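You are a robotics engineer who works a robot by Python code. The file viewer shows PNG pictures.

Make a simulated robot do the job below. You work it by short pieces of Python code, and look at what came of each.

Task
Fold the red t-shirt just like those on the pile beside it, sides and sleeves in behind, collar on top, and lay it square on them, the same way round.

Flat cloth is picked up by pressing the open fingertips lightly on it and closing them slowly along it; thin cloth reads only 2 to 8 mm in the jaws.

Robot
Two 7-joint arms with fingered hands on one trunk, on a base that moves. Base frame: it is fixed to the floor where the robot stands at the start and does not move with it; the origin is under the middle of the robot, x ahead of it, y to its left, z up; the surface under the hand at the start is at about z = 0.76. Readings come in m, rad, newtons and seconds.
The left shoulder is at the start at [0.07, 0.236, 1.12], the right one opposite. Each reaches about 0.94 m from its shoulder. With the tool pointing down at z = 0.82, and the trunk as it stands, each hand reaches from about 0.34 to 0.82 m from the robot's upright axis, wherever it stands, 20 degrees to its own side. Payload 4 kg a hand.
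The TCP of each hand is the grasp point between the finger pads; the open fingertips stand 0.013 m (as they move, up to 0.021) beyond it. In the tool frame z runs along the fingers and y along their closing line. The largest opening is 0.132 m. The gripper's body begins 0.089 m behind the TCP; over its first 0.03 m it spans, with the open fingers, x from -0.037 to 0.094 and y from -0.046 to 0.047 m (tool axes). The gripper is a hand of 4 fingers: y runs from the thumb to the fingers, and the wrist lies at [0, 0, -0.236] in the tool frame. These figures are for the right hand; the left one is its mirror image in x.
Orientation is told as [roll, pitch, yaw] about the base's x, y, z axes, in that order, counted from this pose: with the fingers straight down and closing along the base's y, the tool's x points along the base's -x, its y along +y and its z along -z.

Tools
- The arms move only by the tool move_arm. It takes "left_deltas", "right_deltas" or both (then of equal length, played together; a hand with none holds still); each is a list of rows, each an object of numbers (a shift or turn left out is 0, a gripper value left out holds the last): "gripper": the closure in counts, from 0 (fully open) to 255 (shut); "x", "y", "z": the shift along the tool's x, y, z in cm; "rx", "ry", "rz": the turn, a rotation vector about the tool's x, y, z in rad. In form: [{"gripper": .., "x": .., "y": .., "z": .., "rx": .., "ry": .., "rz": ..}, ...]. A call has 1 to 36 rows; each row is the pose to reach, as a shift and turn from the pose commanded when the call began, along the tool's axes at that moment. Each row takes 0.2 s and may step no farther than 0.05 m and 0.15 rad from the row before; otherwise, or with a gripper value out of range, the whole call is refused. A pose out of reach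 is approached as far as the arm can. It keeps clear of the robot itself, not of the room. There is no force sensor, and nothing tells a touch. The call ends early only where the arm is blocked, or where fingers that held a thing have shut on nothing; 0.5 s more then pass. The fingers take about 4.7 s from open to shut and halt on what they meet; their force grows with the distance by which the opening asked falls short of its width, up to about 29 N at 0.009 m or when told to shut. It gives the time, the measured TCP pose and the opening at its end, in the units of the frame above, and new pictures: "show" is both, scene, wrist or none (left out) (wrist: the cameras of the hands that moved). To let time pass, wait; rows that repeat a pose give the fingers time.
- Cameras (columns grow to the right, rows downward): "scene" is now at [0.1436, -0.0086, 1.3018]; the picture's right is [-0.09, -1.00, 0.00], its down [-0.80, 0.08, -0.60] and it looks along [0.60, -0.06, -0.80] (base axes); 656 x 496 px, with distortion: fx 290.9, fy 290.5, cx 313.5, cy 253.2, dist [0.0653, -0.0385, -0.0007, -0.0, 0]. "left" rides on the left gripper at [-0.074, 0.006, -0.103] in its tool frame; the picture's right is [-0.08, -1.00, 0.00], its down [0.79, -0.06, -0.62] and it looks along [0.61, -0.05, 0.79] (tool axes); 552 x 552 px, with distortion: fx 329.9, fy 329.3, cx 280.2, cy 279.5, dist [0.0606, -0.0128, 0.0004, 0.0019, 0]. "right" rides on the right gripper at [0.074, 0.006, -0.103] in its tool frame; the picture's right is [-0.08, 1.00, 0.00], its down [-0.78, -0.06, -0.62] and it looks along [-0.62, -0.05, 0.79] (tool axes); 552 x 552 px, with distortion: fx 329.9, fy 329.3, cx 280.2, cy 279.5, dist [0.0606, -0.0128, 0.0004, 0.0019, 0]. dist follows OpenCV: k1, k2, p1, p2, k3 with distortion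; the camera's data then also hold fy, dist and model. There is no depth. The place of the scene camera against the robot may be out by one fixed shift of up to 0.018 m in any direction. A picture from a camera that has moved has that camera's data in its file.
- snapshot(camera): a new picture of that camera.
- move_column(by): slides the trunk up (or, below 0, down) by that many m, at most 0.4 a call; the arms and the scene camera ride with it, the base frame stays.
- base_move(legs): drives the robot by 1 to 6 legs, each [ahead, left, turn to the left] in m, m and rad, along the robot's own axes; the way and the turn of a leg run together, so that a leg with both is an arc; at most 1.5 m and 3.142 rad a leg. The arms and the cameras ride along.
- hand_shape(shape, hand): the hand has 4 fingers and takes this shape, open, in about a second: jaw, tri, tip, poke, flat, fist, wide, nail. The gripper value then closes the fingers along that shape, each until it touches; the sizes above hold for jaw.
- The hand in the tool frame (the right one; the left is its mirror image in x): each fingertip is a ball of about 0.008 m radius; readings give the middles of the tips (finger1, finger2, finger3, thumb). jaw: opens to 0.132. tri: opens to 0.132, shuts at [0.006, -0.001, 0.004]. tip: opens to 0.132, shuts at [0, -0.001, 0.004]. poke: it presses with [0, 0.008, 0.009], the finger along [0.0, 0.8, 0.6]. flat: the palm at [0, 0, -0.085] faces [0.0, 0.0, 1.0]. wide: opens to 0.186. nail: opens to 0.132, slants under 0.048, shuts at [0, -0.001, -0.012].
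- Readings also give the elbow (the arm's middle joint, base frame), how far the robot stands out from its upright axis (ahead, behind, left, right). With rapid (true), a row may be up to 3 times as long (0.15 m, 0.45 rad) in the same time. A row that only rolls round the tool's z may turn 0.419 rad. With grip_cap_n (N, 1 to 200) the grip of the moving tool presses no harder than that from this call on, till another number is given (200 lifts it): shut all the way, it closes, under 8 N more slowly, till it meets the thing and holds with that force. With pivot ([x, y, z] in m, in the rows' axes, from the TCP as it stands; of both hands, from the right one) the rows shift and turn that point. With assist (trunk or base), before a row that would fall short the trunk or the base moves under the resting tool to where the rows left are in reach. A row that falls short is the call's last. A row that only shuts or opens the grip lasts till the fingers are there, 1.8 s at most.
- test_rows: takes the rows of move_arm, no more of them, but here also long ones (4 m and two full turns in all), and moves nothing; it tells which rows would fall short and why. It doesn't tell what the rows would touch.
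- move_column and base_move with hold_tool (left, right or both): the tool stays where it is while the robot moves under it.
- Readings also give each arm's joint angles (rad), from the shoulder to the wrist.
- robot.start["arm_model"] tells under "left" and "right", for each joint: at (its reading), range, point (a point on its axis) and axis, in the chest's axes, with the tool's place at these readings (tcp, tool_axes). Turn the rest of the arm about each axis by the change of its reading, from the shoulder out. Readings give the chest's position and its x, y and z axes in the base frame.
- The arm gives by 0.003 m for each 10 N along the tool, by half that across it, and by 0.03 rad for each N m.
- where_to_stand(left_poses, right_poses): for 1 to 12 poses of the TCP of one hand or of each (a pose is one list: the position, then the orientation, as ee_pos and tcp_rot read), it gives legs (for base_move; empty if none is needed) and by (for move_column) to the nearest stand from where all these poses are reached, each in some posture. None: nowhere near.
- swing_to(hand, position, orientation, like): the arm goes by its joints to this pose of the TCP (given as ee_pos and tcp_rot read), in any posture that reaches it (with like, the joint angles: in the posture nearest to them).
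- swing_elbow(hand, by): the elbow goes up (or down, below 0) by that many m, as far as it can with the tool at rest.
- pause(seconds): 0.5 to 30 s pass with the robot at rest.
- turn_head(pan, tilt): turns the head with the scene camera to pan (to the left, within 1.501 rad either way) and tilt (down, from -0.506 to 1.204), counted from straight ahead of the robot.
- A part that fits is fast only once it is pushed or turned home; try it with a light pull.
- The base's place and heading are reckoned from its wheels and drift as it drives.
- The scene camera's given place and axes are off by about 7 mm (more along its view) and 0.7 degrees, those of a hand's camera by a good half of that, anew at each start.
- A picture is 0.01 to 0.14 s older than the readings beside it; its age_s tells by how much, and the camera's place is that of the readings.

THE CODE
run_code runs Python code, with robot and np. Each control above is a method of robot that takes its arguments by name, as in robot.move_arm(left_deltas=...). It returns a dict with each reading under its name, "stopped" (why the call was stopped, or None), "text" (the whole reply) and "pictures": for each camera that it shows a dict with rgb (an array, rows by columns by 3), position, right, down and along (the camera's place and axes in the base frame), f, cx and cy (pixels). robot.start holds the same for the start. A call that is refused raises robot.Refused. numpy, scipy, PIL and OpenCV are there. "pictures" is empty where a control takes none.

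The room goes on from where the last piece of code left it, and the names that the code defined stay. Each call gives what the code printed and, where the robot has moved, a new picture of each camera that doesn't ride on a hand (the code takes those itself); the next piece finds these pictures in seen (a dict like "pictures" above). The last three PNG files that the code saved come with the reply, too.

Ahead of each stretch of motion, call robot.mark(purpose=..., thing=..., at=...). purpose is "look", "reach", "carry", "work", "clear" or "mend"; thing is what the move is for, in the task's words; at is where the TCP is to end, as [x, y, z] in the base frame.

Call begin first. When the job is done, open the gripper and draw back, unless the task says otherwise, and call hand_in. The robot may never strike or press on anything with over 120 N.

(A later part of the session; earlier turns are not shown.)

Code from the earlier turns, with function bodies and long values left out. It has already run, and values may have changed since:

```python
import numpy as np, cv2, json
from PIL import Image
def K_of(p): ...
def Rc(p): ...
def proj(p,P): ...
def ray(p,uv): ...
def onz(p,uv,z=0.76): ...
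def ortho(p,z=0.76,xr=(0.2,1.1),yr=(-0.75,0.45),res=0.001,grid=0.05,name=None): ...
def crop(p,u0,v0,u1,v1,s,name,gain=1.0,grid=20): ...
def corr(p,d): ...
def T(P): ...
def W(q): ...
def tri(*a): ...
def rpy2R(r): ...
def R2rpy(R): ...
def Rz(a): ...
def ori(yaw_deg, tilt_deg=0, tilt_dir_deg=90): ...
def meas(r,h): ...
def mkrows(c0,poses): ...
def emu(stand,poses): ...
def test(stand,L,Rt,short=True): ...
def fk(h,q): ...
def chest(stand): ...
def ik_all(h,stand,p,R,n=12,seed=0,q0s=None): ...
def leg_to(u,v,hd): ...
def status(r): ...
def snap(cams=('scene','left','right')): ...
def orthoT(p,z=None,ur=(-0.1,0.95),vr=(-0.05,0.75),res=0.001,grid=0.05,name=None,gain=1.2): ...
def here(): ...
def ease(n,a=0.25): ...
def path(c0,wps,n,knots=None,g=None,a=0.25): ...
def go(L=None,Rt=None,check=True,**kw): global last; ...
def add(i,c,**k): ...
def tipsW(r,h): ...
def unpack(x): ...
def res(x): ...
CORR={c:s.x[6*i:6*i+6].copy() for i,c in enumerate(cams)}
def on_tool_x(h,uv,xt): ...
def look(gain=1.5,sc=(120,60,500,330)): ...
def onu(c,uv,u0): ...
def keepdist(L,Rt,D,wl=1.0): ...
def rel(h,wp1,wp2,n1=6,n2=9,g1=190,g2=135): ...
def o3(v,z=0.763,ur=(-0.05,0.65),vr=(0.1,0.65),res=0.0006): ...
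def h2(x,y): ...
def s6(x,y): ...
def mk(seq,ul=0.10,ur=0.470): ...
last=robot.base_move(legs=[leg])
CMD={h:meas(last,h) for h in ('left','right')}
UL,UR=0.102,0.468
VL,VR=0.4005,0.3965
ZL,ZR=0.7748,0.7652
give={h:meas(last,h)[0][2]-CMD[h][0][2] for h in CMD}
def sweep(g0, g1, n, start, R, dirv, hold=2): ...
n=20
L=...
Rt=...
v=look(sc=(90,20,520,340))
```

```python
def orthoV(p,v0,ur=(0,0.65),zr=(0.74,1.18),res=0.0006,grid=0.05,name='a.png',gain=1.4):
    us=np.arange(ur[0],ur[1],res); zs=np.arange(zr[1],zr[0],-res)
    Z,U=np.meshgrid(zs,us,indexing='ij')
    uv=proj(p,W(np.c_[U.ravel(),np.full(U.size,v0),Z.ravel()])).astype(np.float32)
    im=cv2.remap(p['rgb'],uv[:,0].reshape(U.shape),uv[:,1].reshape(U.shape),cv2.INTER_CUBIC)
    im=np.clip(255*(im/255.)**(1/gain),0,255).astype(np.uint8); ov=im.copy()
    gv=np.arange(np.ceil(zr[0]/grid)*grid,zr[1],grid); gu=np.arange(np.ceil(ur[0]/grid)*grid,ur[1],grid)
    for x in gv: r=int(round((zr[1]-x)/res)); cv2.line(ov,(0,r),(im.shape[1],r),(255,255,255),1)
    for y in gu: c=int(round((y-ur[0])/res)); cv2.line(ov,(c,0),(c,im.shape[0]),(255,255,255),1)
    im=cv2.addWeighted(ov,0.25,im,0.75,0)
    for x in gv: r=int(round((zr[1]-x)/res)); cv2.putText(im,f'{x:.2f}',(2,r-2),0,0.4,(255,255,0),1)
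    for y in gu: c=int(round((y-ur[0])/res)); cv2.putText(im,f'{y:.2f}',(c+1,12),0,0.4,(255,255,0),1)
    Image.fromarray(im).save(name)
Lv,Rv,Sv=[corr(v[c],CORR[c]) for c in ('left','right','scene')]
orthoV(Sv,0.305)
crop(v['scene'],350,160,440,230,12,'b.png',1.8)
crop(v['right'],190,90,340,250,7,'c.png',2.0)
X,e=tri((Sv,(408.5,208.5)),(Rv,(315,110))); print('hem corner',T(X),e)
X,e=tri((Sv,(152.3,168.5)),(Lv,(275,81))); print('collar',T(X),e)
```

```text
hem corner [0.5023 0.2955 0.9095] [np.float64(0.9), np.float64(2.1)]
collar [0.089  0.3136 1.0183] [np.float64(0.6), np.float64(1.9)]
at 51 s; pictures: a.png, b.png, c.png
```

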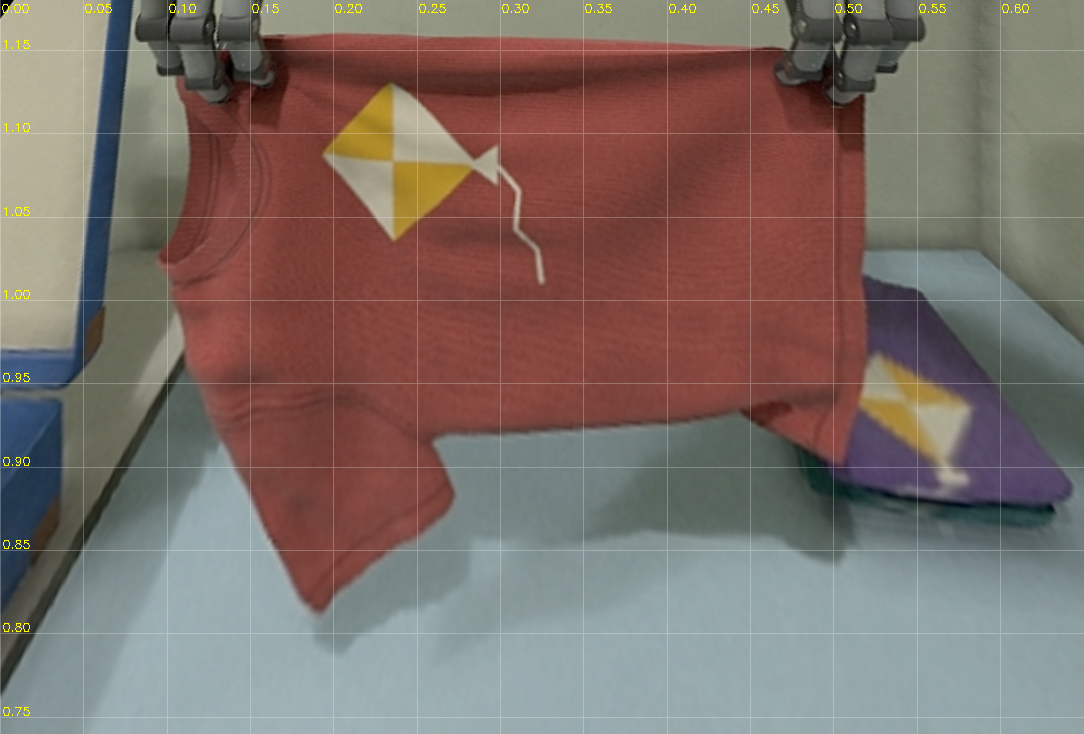

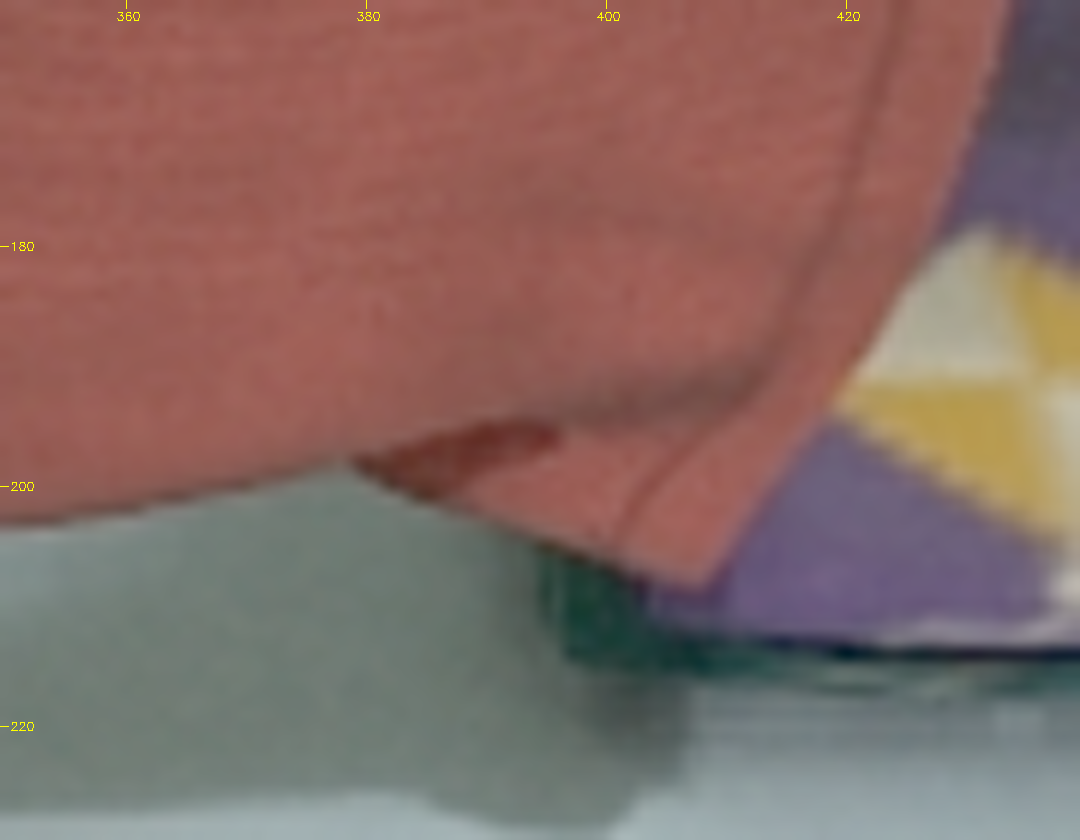

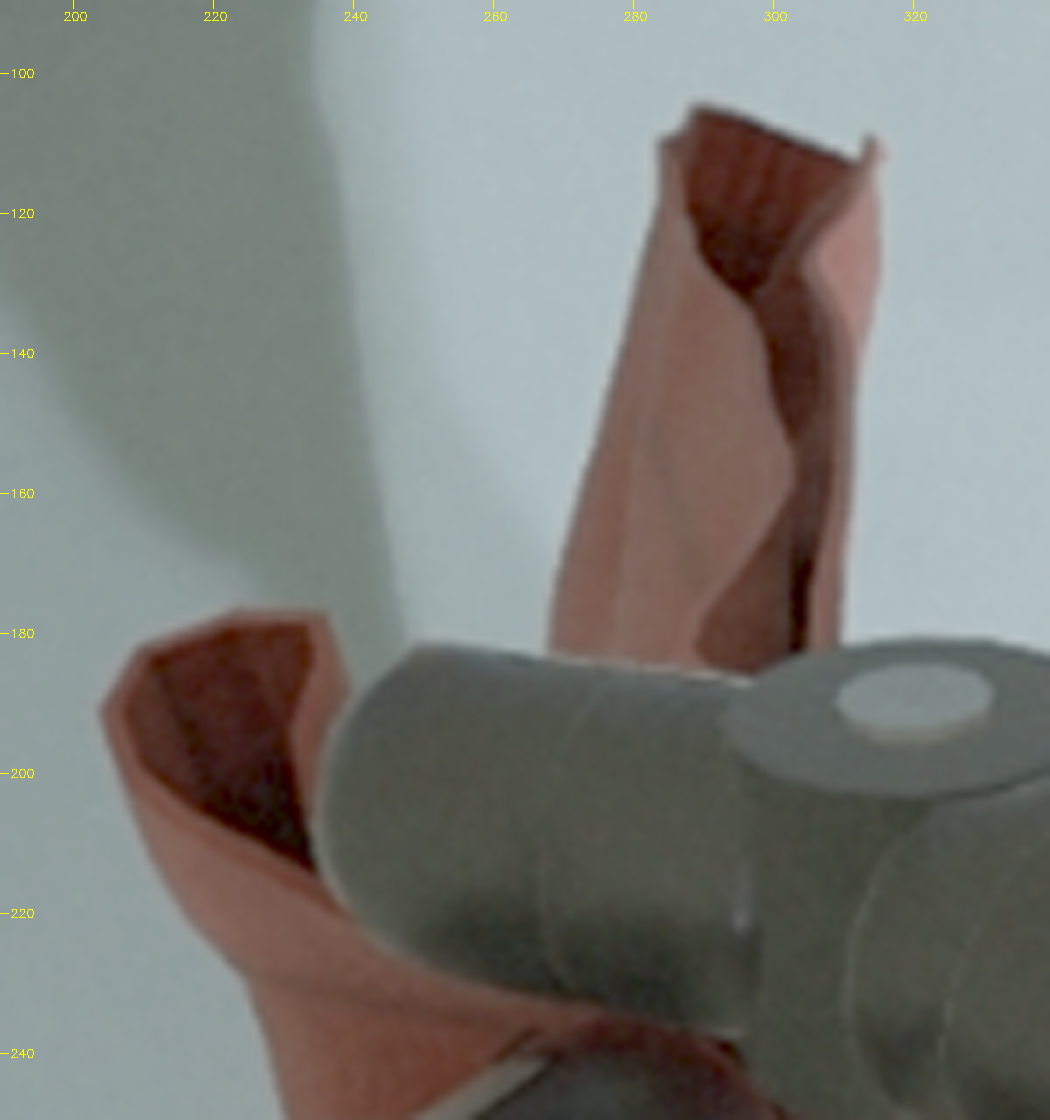

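```python
n=20
kn=[0,0.16,0.58,1]
L=path(CMD['left'],[(W([0.130,0.312,1.092]),ori(90,1)),(W([0.130,0.212,1.008]),ori(90,-6)),(W([0.130,0.108,0.924]),ori(90,-14))],n,knots=kn,a=0.2)
Rt=path(CMD['right'],[(W([0.499,0.312,1.085]),ori(90,1)),(W([0.499,0.212,1.001]),ori(90,-6)),(W([0.499,0.108,0.916]),ori(90,-14))],n,knots=kn,a=0.2)
robot.mark(purpose='work',thing='red t-shirt, lay both sides in behind',at=W([0.13,0.28,0.79]).tolist())
r=go(L,Rt)
if r: v=look(sc=(90,150,520,470))
```

```text
t 55.3 stopped None
left T [0.13   0.1076 0.9236] err mm [ 0.  -0.4 -0.4] rot err [-0.002 -0.002 -0.004] gap 0.0003 elbow [-0.13  0.07  1.32] q [ 2.39  0.66 -2.11  2.39 -1.09  0.67  0.09]
   tips [[-0.0225, -0.0021, 0.0013], [0.0004, 0.0164, 0.0069], [0.0222, 0.0024, 0.0024], [-0.0005, -0.002, 0.0]]
right T [0.4987 0.108  0.9162] err mm [-0.3  0.   0.2] rot err [0.005 0.001 0.003] gap 0.0003 elbow [0.75 0.05 1.32] q [ 2.44  0.75 -2.22  2.41 -1.13  0.65 -0.02]
   tips [[0.0222, -0.005, -0.0008], [-0.0003, 0.0153, 0.0072], [-0.0227, 0.002, 0.0019], [0.0, 0.0007, -0.0016]]
base [ 0.298 -0.215  0.   ] 0.1 chest [0.1795, -0.1288, 1.1218] out [0.43, 0.29, 0.51, 0.54]
at 56 s; pictures: scene, a.png, b.png, c.png
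```

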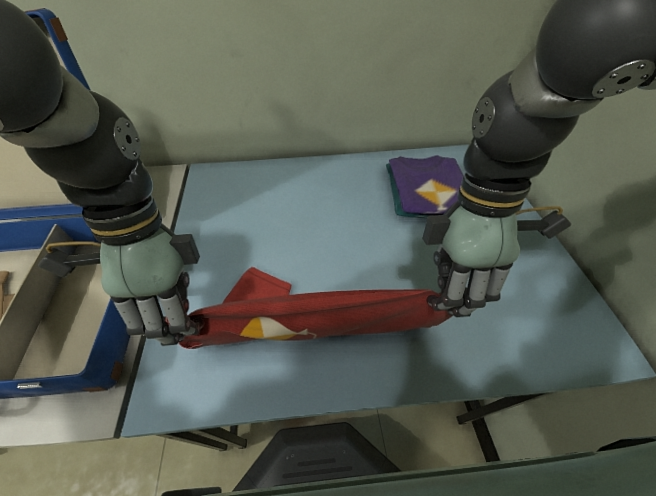

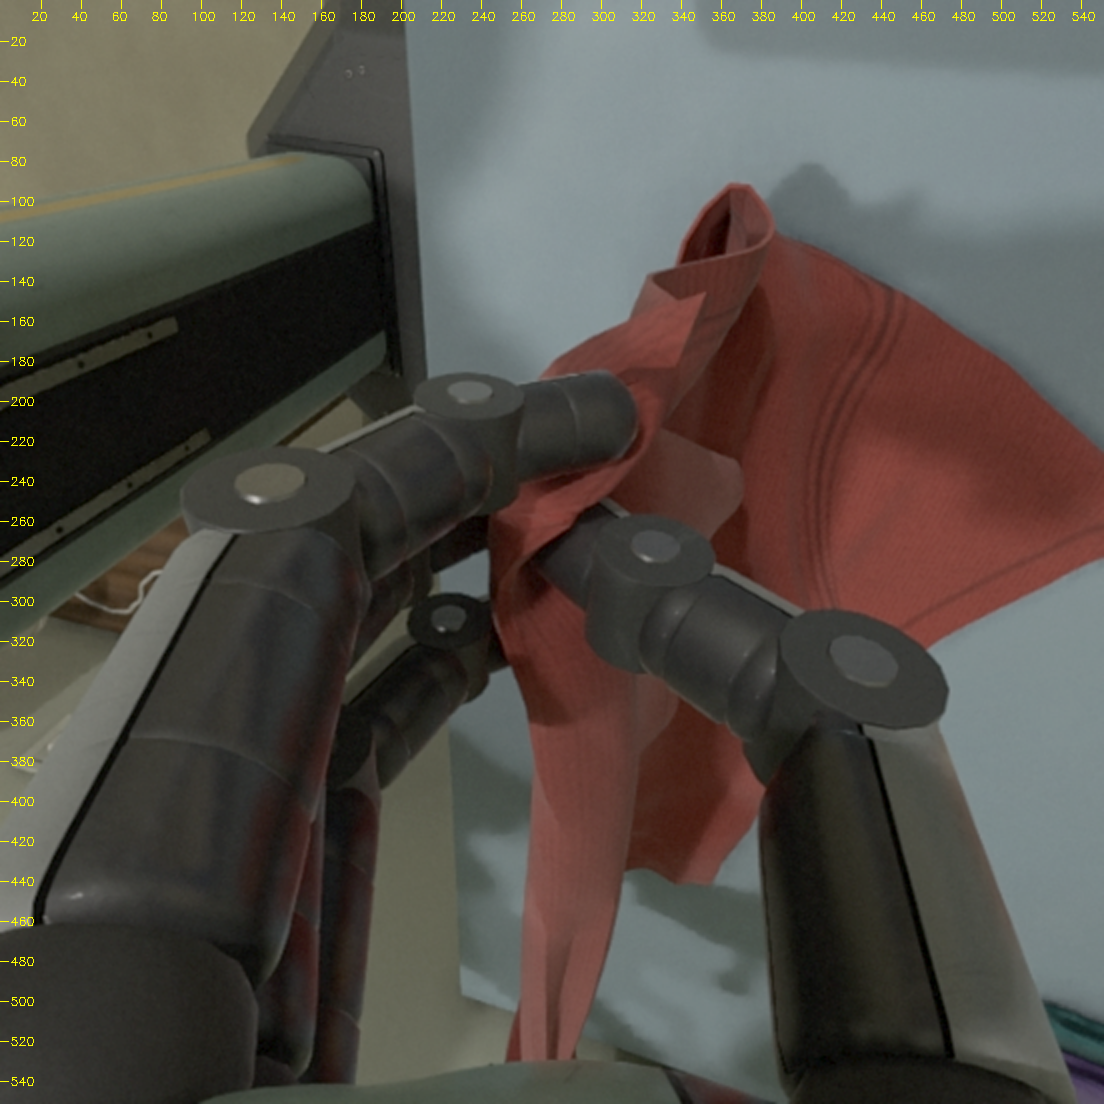

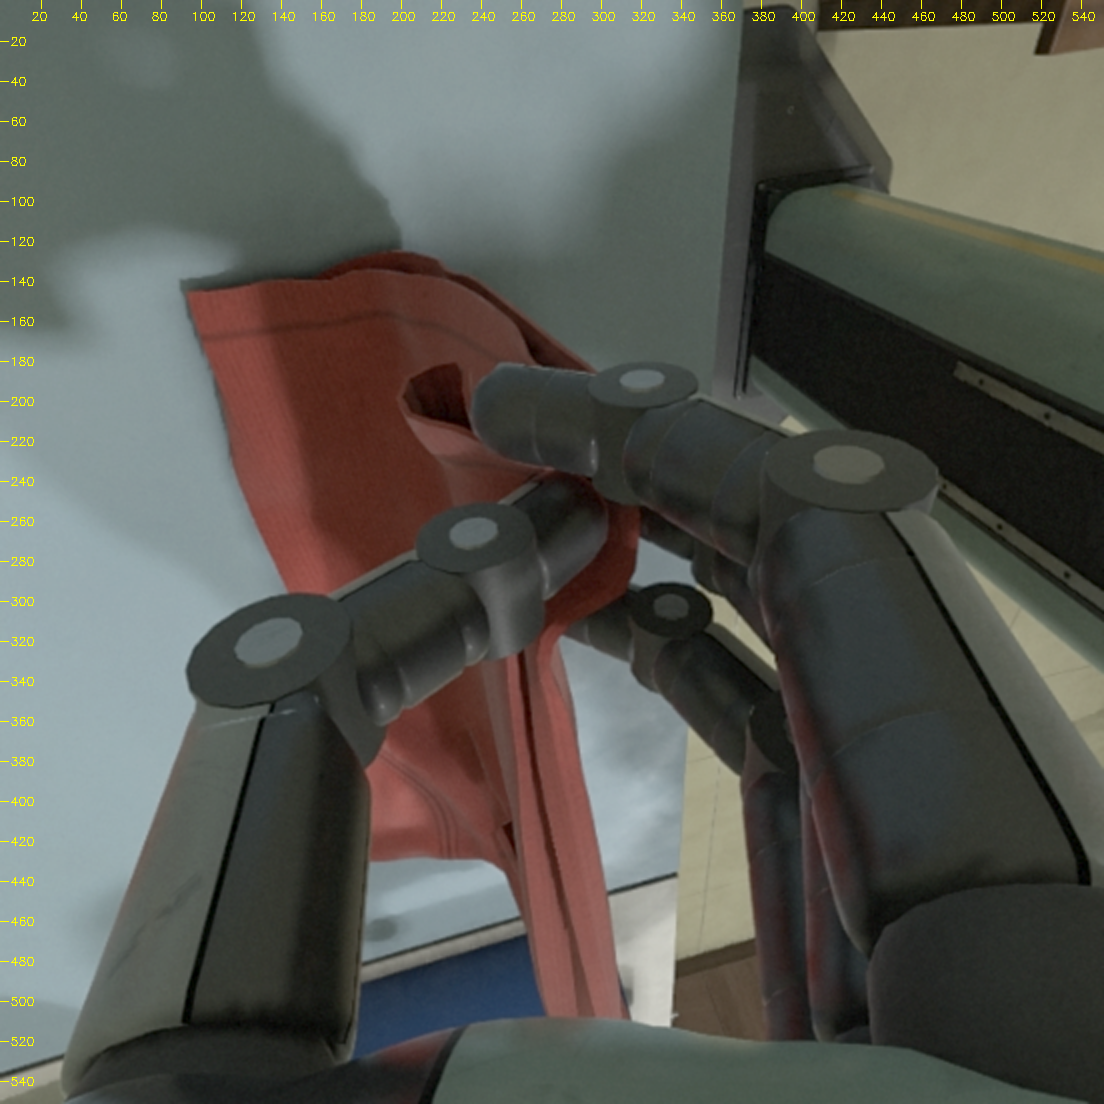

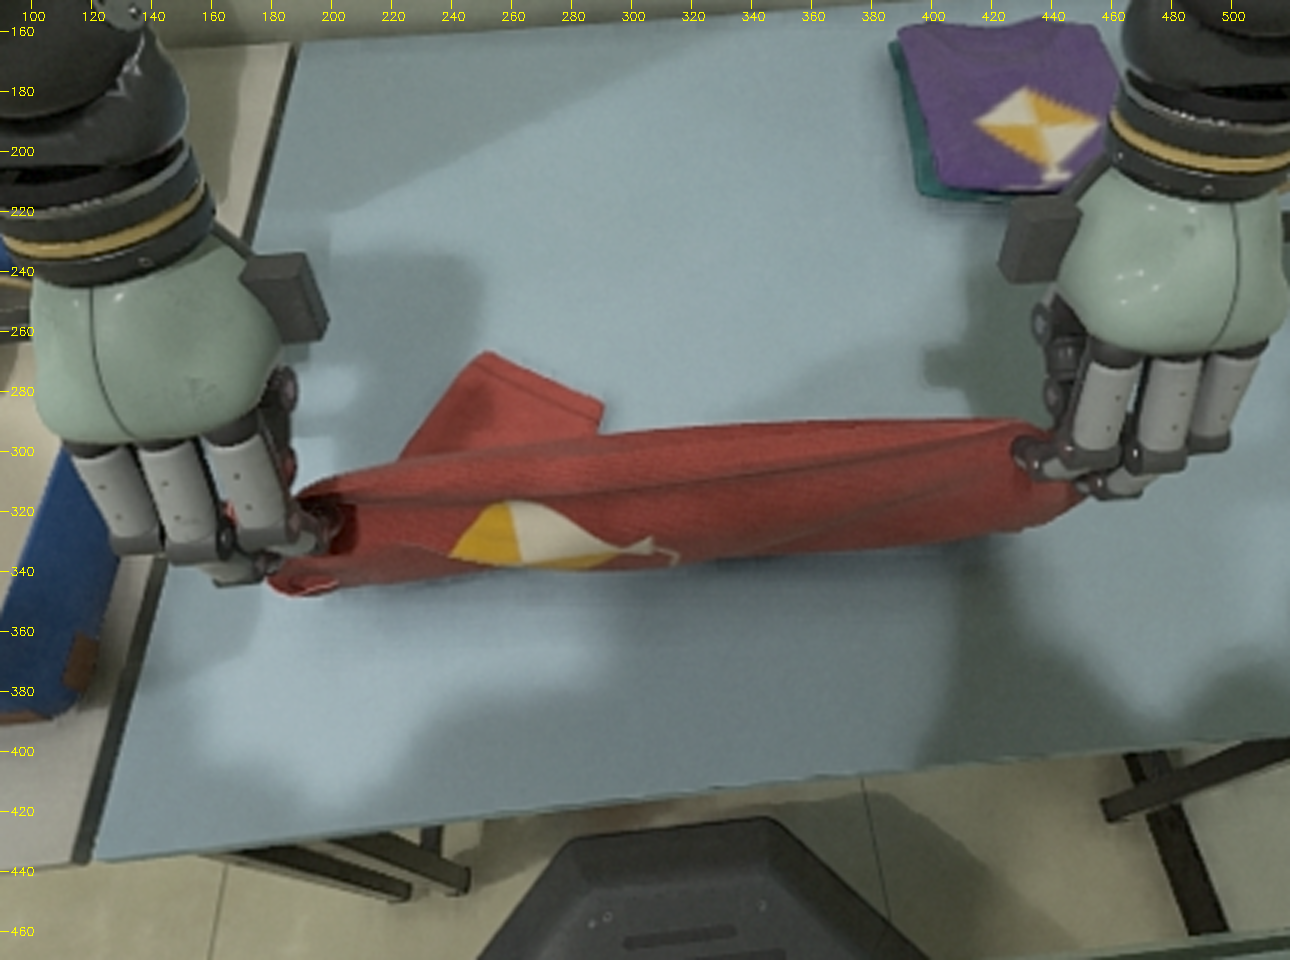

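```python
Lv,Rv,Sv=[corr(v[c],CORR[c]) for c in ('left','right','scene')]
print('sleeve tip',T(onz(Sv,(252,266.5),0.763)),'sleeve corner',T(onz(Sv,(290.5,283.5),0.766)))
print('hem corner',T(onz(Rv,h2(187,291),0.768)))
print('side seam',T(onz(Lv,[h2(712,882),h2(762,790)],0.766)),'shoulder seam',T(onz(Lv,h2(892,287),0.764)))
o3(v,vr=(0.0,0.45))
```

```text
sleeve tip [[0.1895 0.2987 0.763 ]] sleeve corner [[0.2715 0.245  0.766 ]]
hem corner [[0.5144 0.1975 0.768 ]]
side seam [[0.5115 0.2003 0.766 ]
 [0.3994 0.2072 0.766 ]] shoulder seam [[0.1185 0.1803 0.764 ]]
at 56 s; pictures: a.png, b.png, c.png
```

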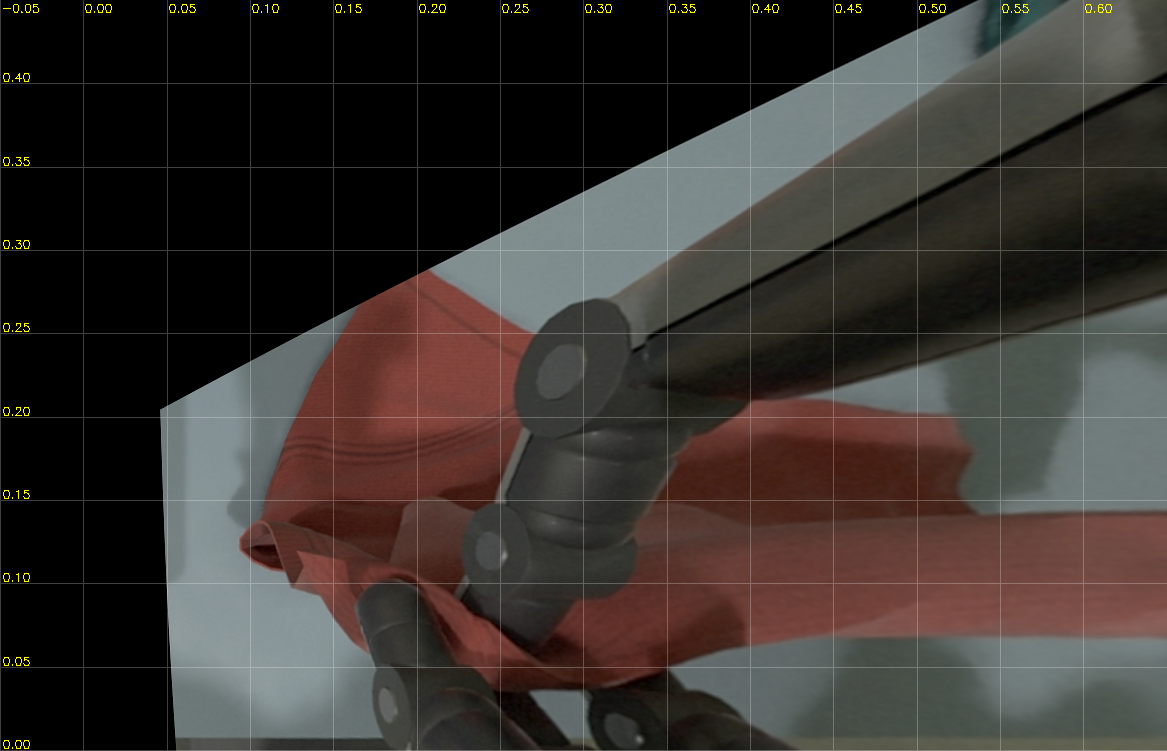

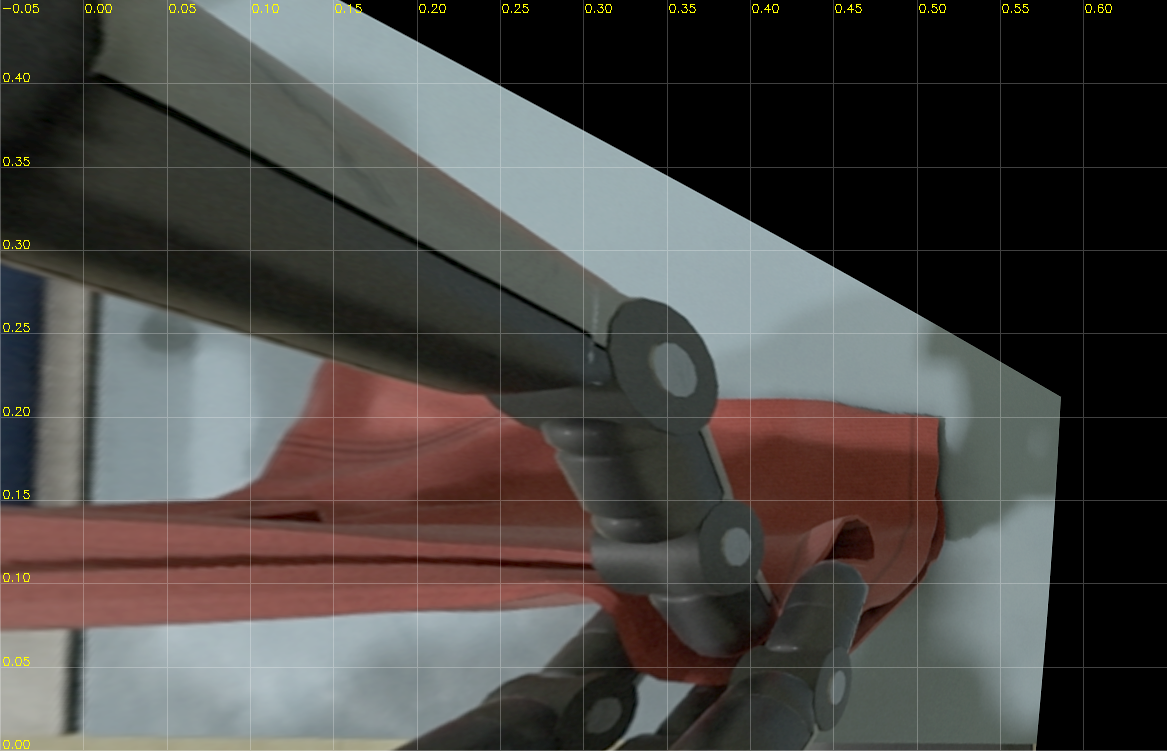

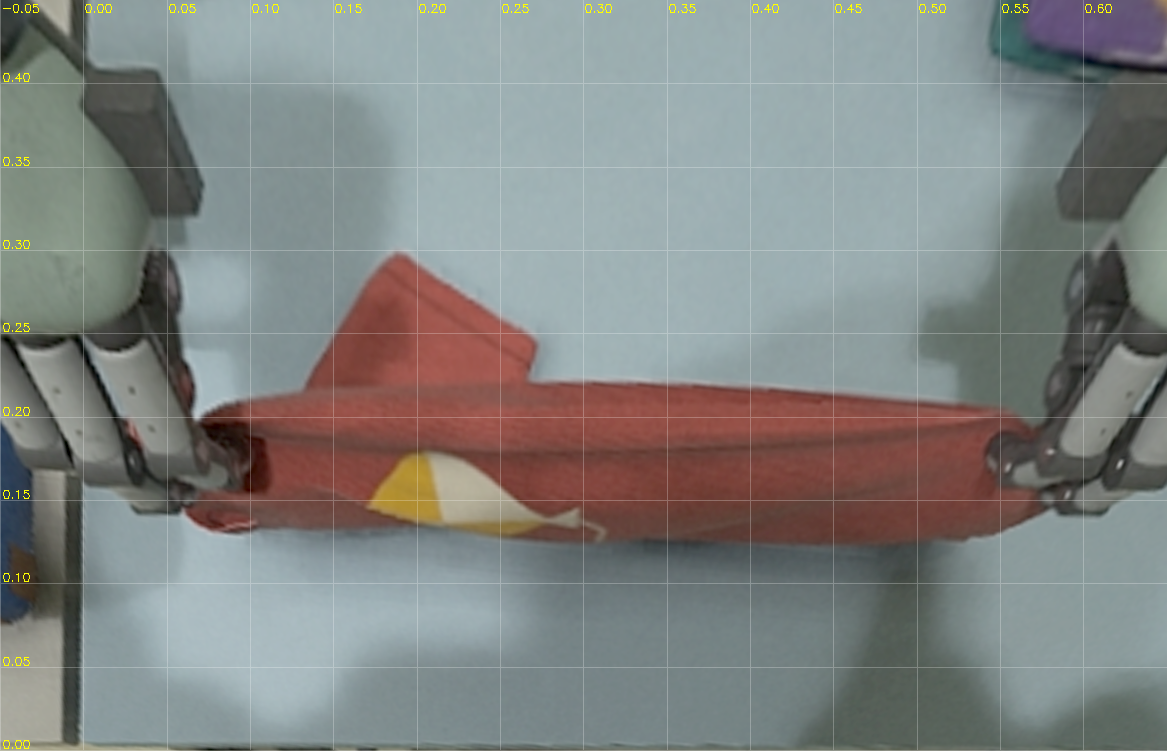

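```python
n=22
for tl in (-44,-40,-36,-32):
    wp=[(0.137,0.920,-17),(0.200,0.865,-27),(0.245,0.813,tl+4),(0.281,0.787,tl)]
    L=path(CMD['left'],[(W([0.130,a,z]),ori(90,t)) for a,z,t in wp],n,a=0.25)
    Rt=path(CMD['right'],[(W([0.499,a-0.003,z-0.009]),ori(90,t)) for a,z,t in wp],n,a=0.25)
    r=go(L,Rt)
    if r: break
print(tl)
if r: v=look(sc=(120,170,480,400))
```

```text
NOT MOVED left hand would fall short: row 19, 20, 21, 22 (row 19: joint 3, 5 at its end (1 is at the shoulder); short by 0.009 m and 0.017 rad; the last pose is in reach with the trunk moved by 0.2 m; with assist the robot looks for a place from which the rows are in reach)
right hand would fall short: row 19, 20, 21, 22 (row 19: joint 3, 5 at its end (1 is at the shoulder); short by 0.009 m and 0.017 rad; the last pose is in reach with the trunk moved by 0.2 m; with assist the robot looks for a place from which the rows are in reach)
left fingertips at the last pose, as now bent (base frame): [[0.603, 0.183, 0.785], [0.592, 0.156, 0.793], [0.61, 0.137, 0.786], [0.609, 0.16, 0.785]]
right fingertips at the last pose, as now bent (base frame): [[0.712, -0.218, 0.775], [0.686, -0.201, 0.784], [0.693, -0.175, 0.778], [0.702, -0.197, 0.778]]
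NOT MOVED left hand would fall short: row 22 (row 22: joint 3, 5 at its end (1 is at the shoulder); short by 0.004 m and 0.017 rad; the last pose is in reach with the trunk moved by 0.2 m; with assist the robot looks for a place from which the rows are in reach)
left fingertips at the last pose, as now bent (base frame): [[0.604, 0.183, 0.785], [0.591, 0.156, 0.792], [0.61, 0.137, 0.786], [0.609, 0.16, 0.785]]
right fingertips at the last pose, as now bent (base frame): [[0.712, -0.218, 0.775], [0.686, -0.201, 0.783], [0.693, -0.175, 0.777], [0.702, -0.197, 0.778]]
t 60.4 stopped None
left T [0.1307 0.2818 0.7865] err mm [ 0.7  0.8 -0.5] rot err [ 0.001 -0.003  0.001] gap 0.0 elbow [0.04 0.2  1.2 ] q [ 1.87  0.09 -2.55  1.23 -1.18  1.12 -0.69]
   tips [[-0.0229, -0.0027, 0.0003], [0.0004, 0.0164, 0.0069], [0.0227, 0.002, 0.003], [-0.0001, -0.0012, -0.0009]]
right T [0.4988 0.2786 0.778 ] err mm [-0.2  0.6  0. ] rot err [-0.002 -0.002  0.002] gap 0.0 elbow [0.57 0.2  1.19] q [ 1.86  0.17 -2.55  1.25 -1.22  1.07 -0.77]
   tips [[0.0222, -0.005, -0.0008], [-0.0003, 0.0153, 0.0072], [-0.0227, 0.002, 0.0019], [0.0, 0.0007, -0.0016]]
base [ 0.298 -0.215  0.   ] 0.1 chest [0.1813, -0.1287, 1.1209] out [0.7, 0.29, 0.32, 0.36]
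-36
at 60 s; pictures: scene, a.png, b.png, c.png
```

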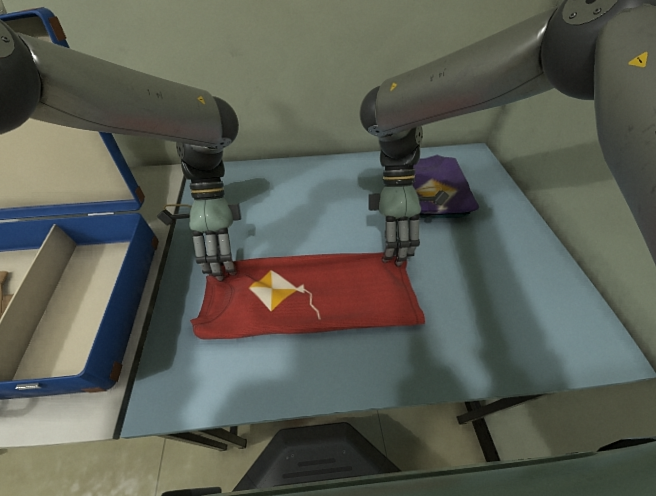

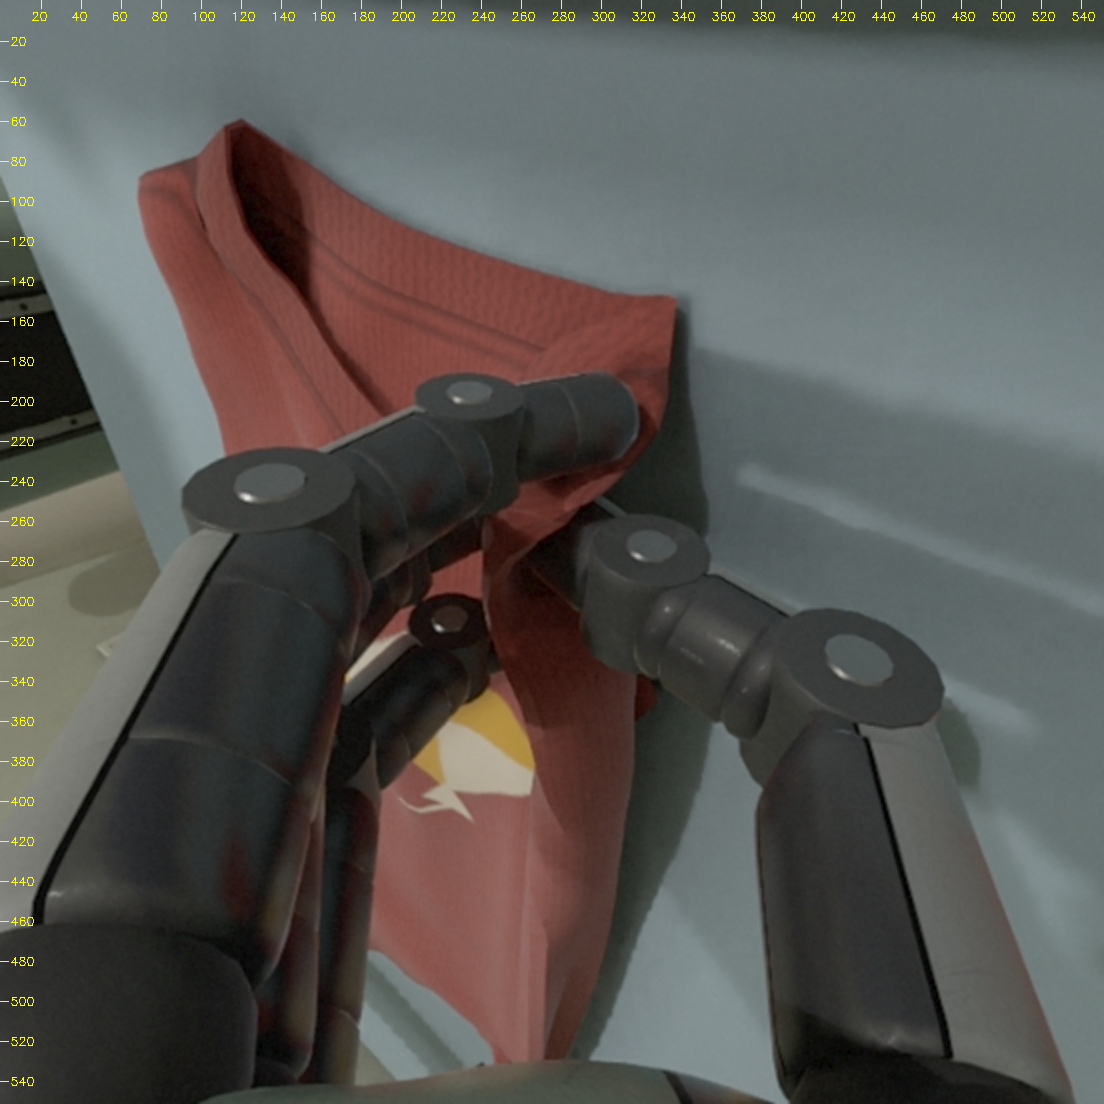

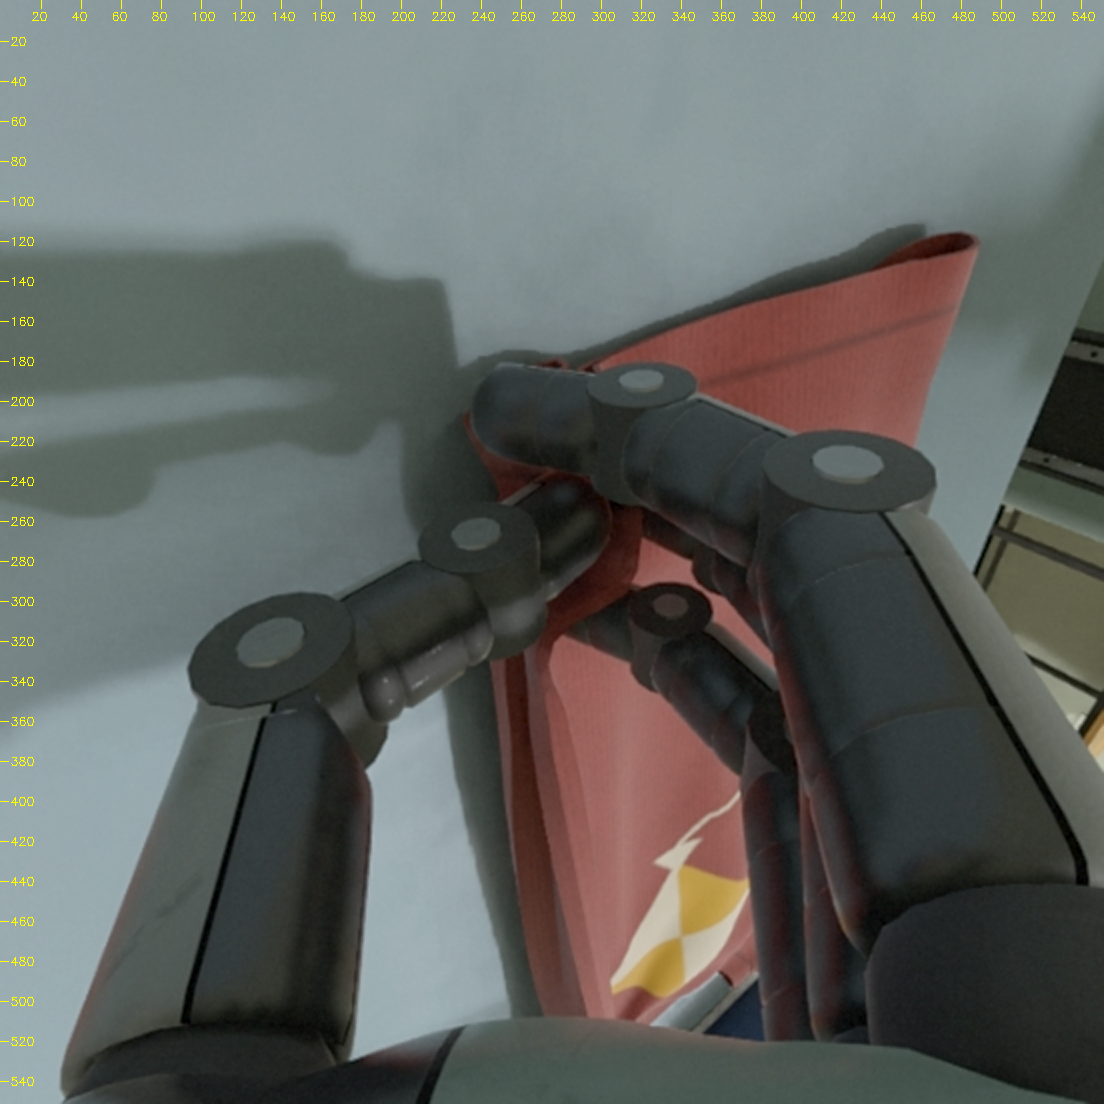

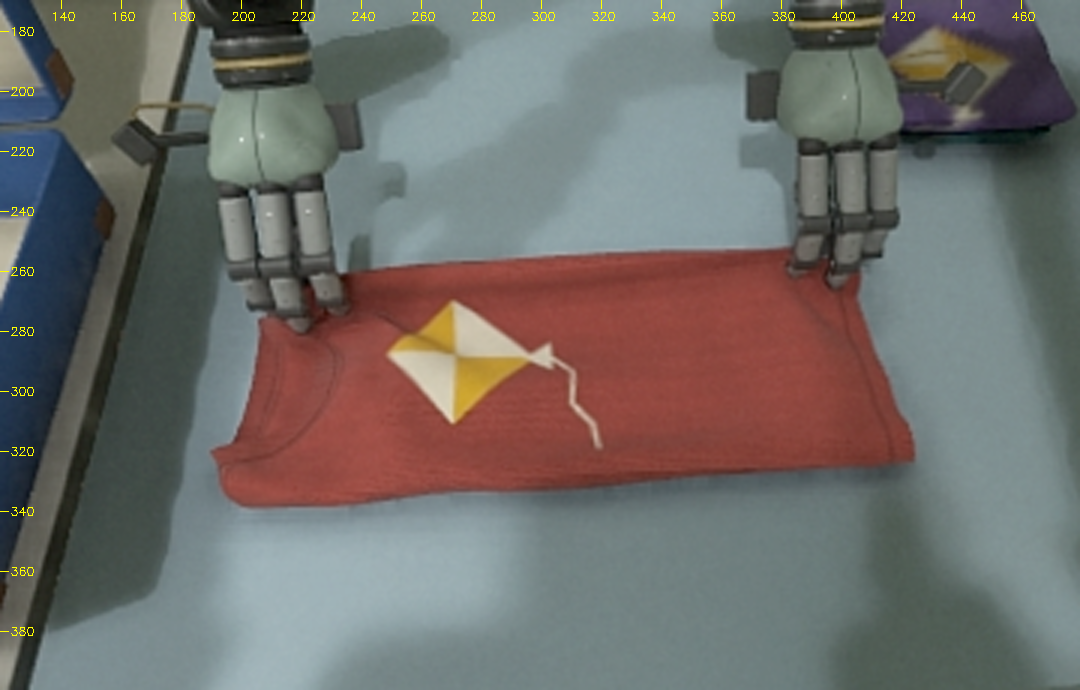

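```python
Lv,Rv,Sv=[corr(v[c],CORR[c]) for c in ('left','right','scene')]
def s3(x,y,o=(120,170),s=3): return (o[0]+x/s-0.5,o[1]+y/s-0.5)
print('near edge',T(onz(Sv,[s3(245,506),s3(350,504),s3(480,491),s3(600,486),s3(750,471),s3(900,463)],0.766)))
print('far edge @0.79',T(onz(Sv,[s3(350,272),s3(450,264),s3(600,255),s3(770,248)],0.79)))
for n,a in dict(kC=[(Rv,h2(681,935)),(Sv,s3(456,354))],kF=[(Rv,h2(611,991)),(Sv,s3(453,300))],knot=[(Rv,h2(679,866)),(Sv,s3(527,358))],
   colN=[(Lv,h2(241,120)),(Sv,s3(212,451))],colF=[(Lv,h2(676,297)),(Sv,s3(260,318))],hemN=[(Rv,h2(978,238)),(Sv,s3(913,450))]).items():
    X,e=tri(*a); print(n,T(X),e)
print('tip',T(onz(Lv,h2(654,700),0.764)))
orthoT(Sv,z=0.775,ur=(0,0.65),vr=(0.05,0.45),res=0.0006,name='c.png',gain=1.5)
```

```text
near edge [[0.1021 0.1472 0.766 ]
 [0.1659 0.1413 0.766 ]
 [0.2457 0.1409 0.766 ]
 [0.3204 0.1364 0.766 ]
 [0.4155 0.1367 0.766 ]
 [0.51   0.1329 0.766 ]]
far edge @0.79 [[0.1617 0.3002 0.79  ]
 [0.2315 0.2997 0.79  ]
 [0.3382 0.2964 0.79  ]
 [0.4596 0.2898 0.79  ]]
kC [0.2331 0.2352 0.773 ] [np.float64(1.0), np.float64(0.4)]
kF [0.2322 0.2777 0.7716] [np.float64(4.2), np.float64(1.4)]
knot [0.2809 0.2309 0.7661] [np.float64(1.1), np.float64(0.4)]
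colN [0.0794 0.1826 0.7731] [np.float64(0.3), np.float64(0.1)]
colF [0.0932 0.2853 0.7637] [np.float64(2.3), np.float64(0.4)]
hemN [0.5182 0.1376 0.7734] [np.float64(1.1), np.float64(0.3)]
tip [[0.1861 0.2979 0.764 ]]
at 60 s; pictures: c.png
```

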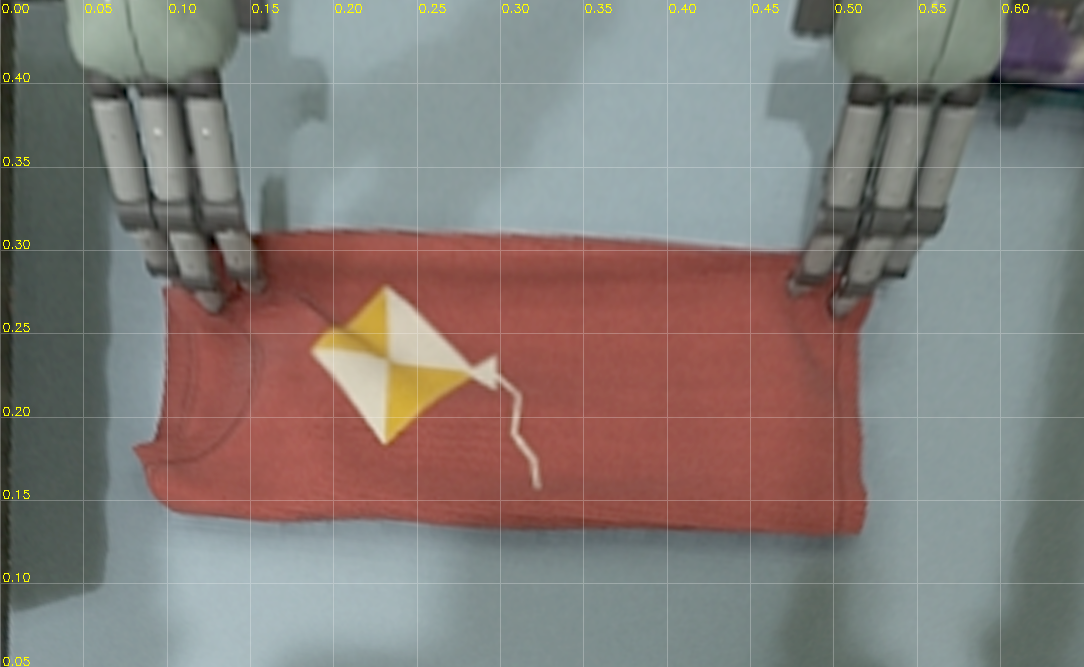

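```python
robot.mark(purpose='clear',thing='red t-shirt',at=W([0.14,0.30,0.89]).tolist())
L=rel('left',(W([0.130,0.302,0.788]),ori(90,-23)),[(W([0.130,0.321,0.800]),ori(90,-12)),(W([0.135,0.315,0.84]),ori(90,-5)),(W([0.145,0.28,0.90]),ori(90,0))],n1=6,n2=10,g1=197,g2=120)
Rt=rel('right',(W([0.499,0.299,0.779]),ori(90,-23)),[(W([0.499,0.318,0.791]),ori(90,-12)),(W([0.497,0.313,0.831]),ori(90,-5)),(W([0.485,0.30,0.891]),ori(90,0))],n1=6,n2=10,g1=197,g2=120)
go(L,Rt)
v=look(sc=(120,170,480,400))
```

```text
t 64.0 stopped None
left T [0.1445 0.2799 0.8998] err mm [-0.5 -0.1 -0.2] rot err [ 0.003  0.004 -0.001] gap 0.0694 elbow [-0.09  0.12  1.29] q [ 2.19  0.52 -2.1   1.96 -1.19  0.42 -0.2 ]
   tips [[-0.0232, 0.0418, 0.0064], [-0.0002, 0.042, 0.0058], [0.0231, 0.0417, 0.0052], [-0.0007, -0.0438, 0.0043]]
right T [0.4856 0.2997 0.891 ] err mm [ 0.6 -0.3  0. ] rot err [-0.002  0.001 -0.002] gap 0.0691 elbow [0.7  0.12 1.27] q [ 2.15  0.6  -2.12  1.9  -1.24  0.39 -0.33]
   tips [[0.0231, 0.0419, 0.0058], [-0.0004, 0.0419, 0.0048], [-0.0232, 0.0419, 0.0064], [0.0002, -0.0439, 0.0046]]
base [ 0.298 -0.215  0.   ] 0.1 chest [0.1804, -0.1288, 1.1219] out [0.59, 0.29, 0.46, 0.49]
at 64 s; pictures: scene, a.png, b.png, c.png
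```

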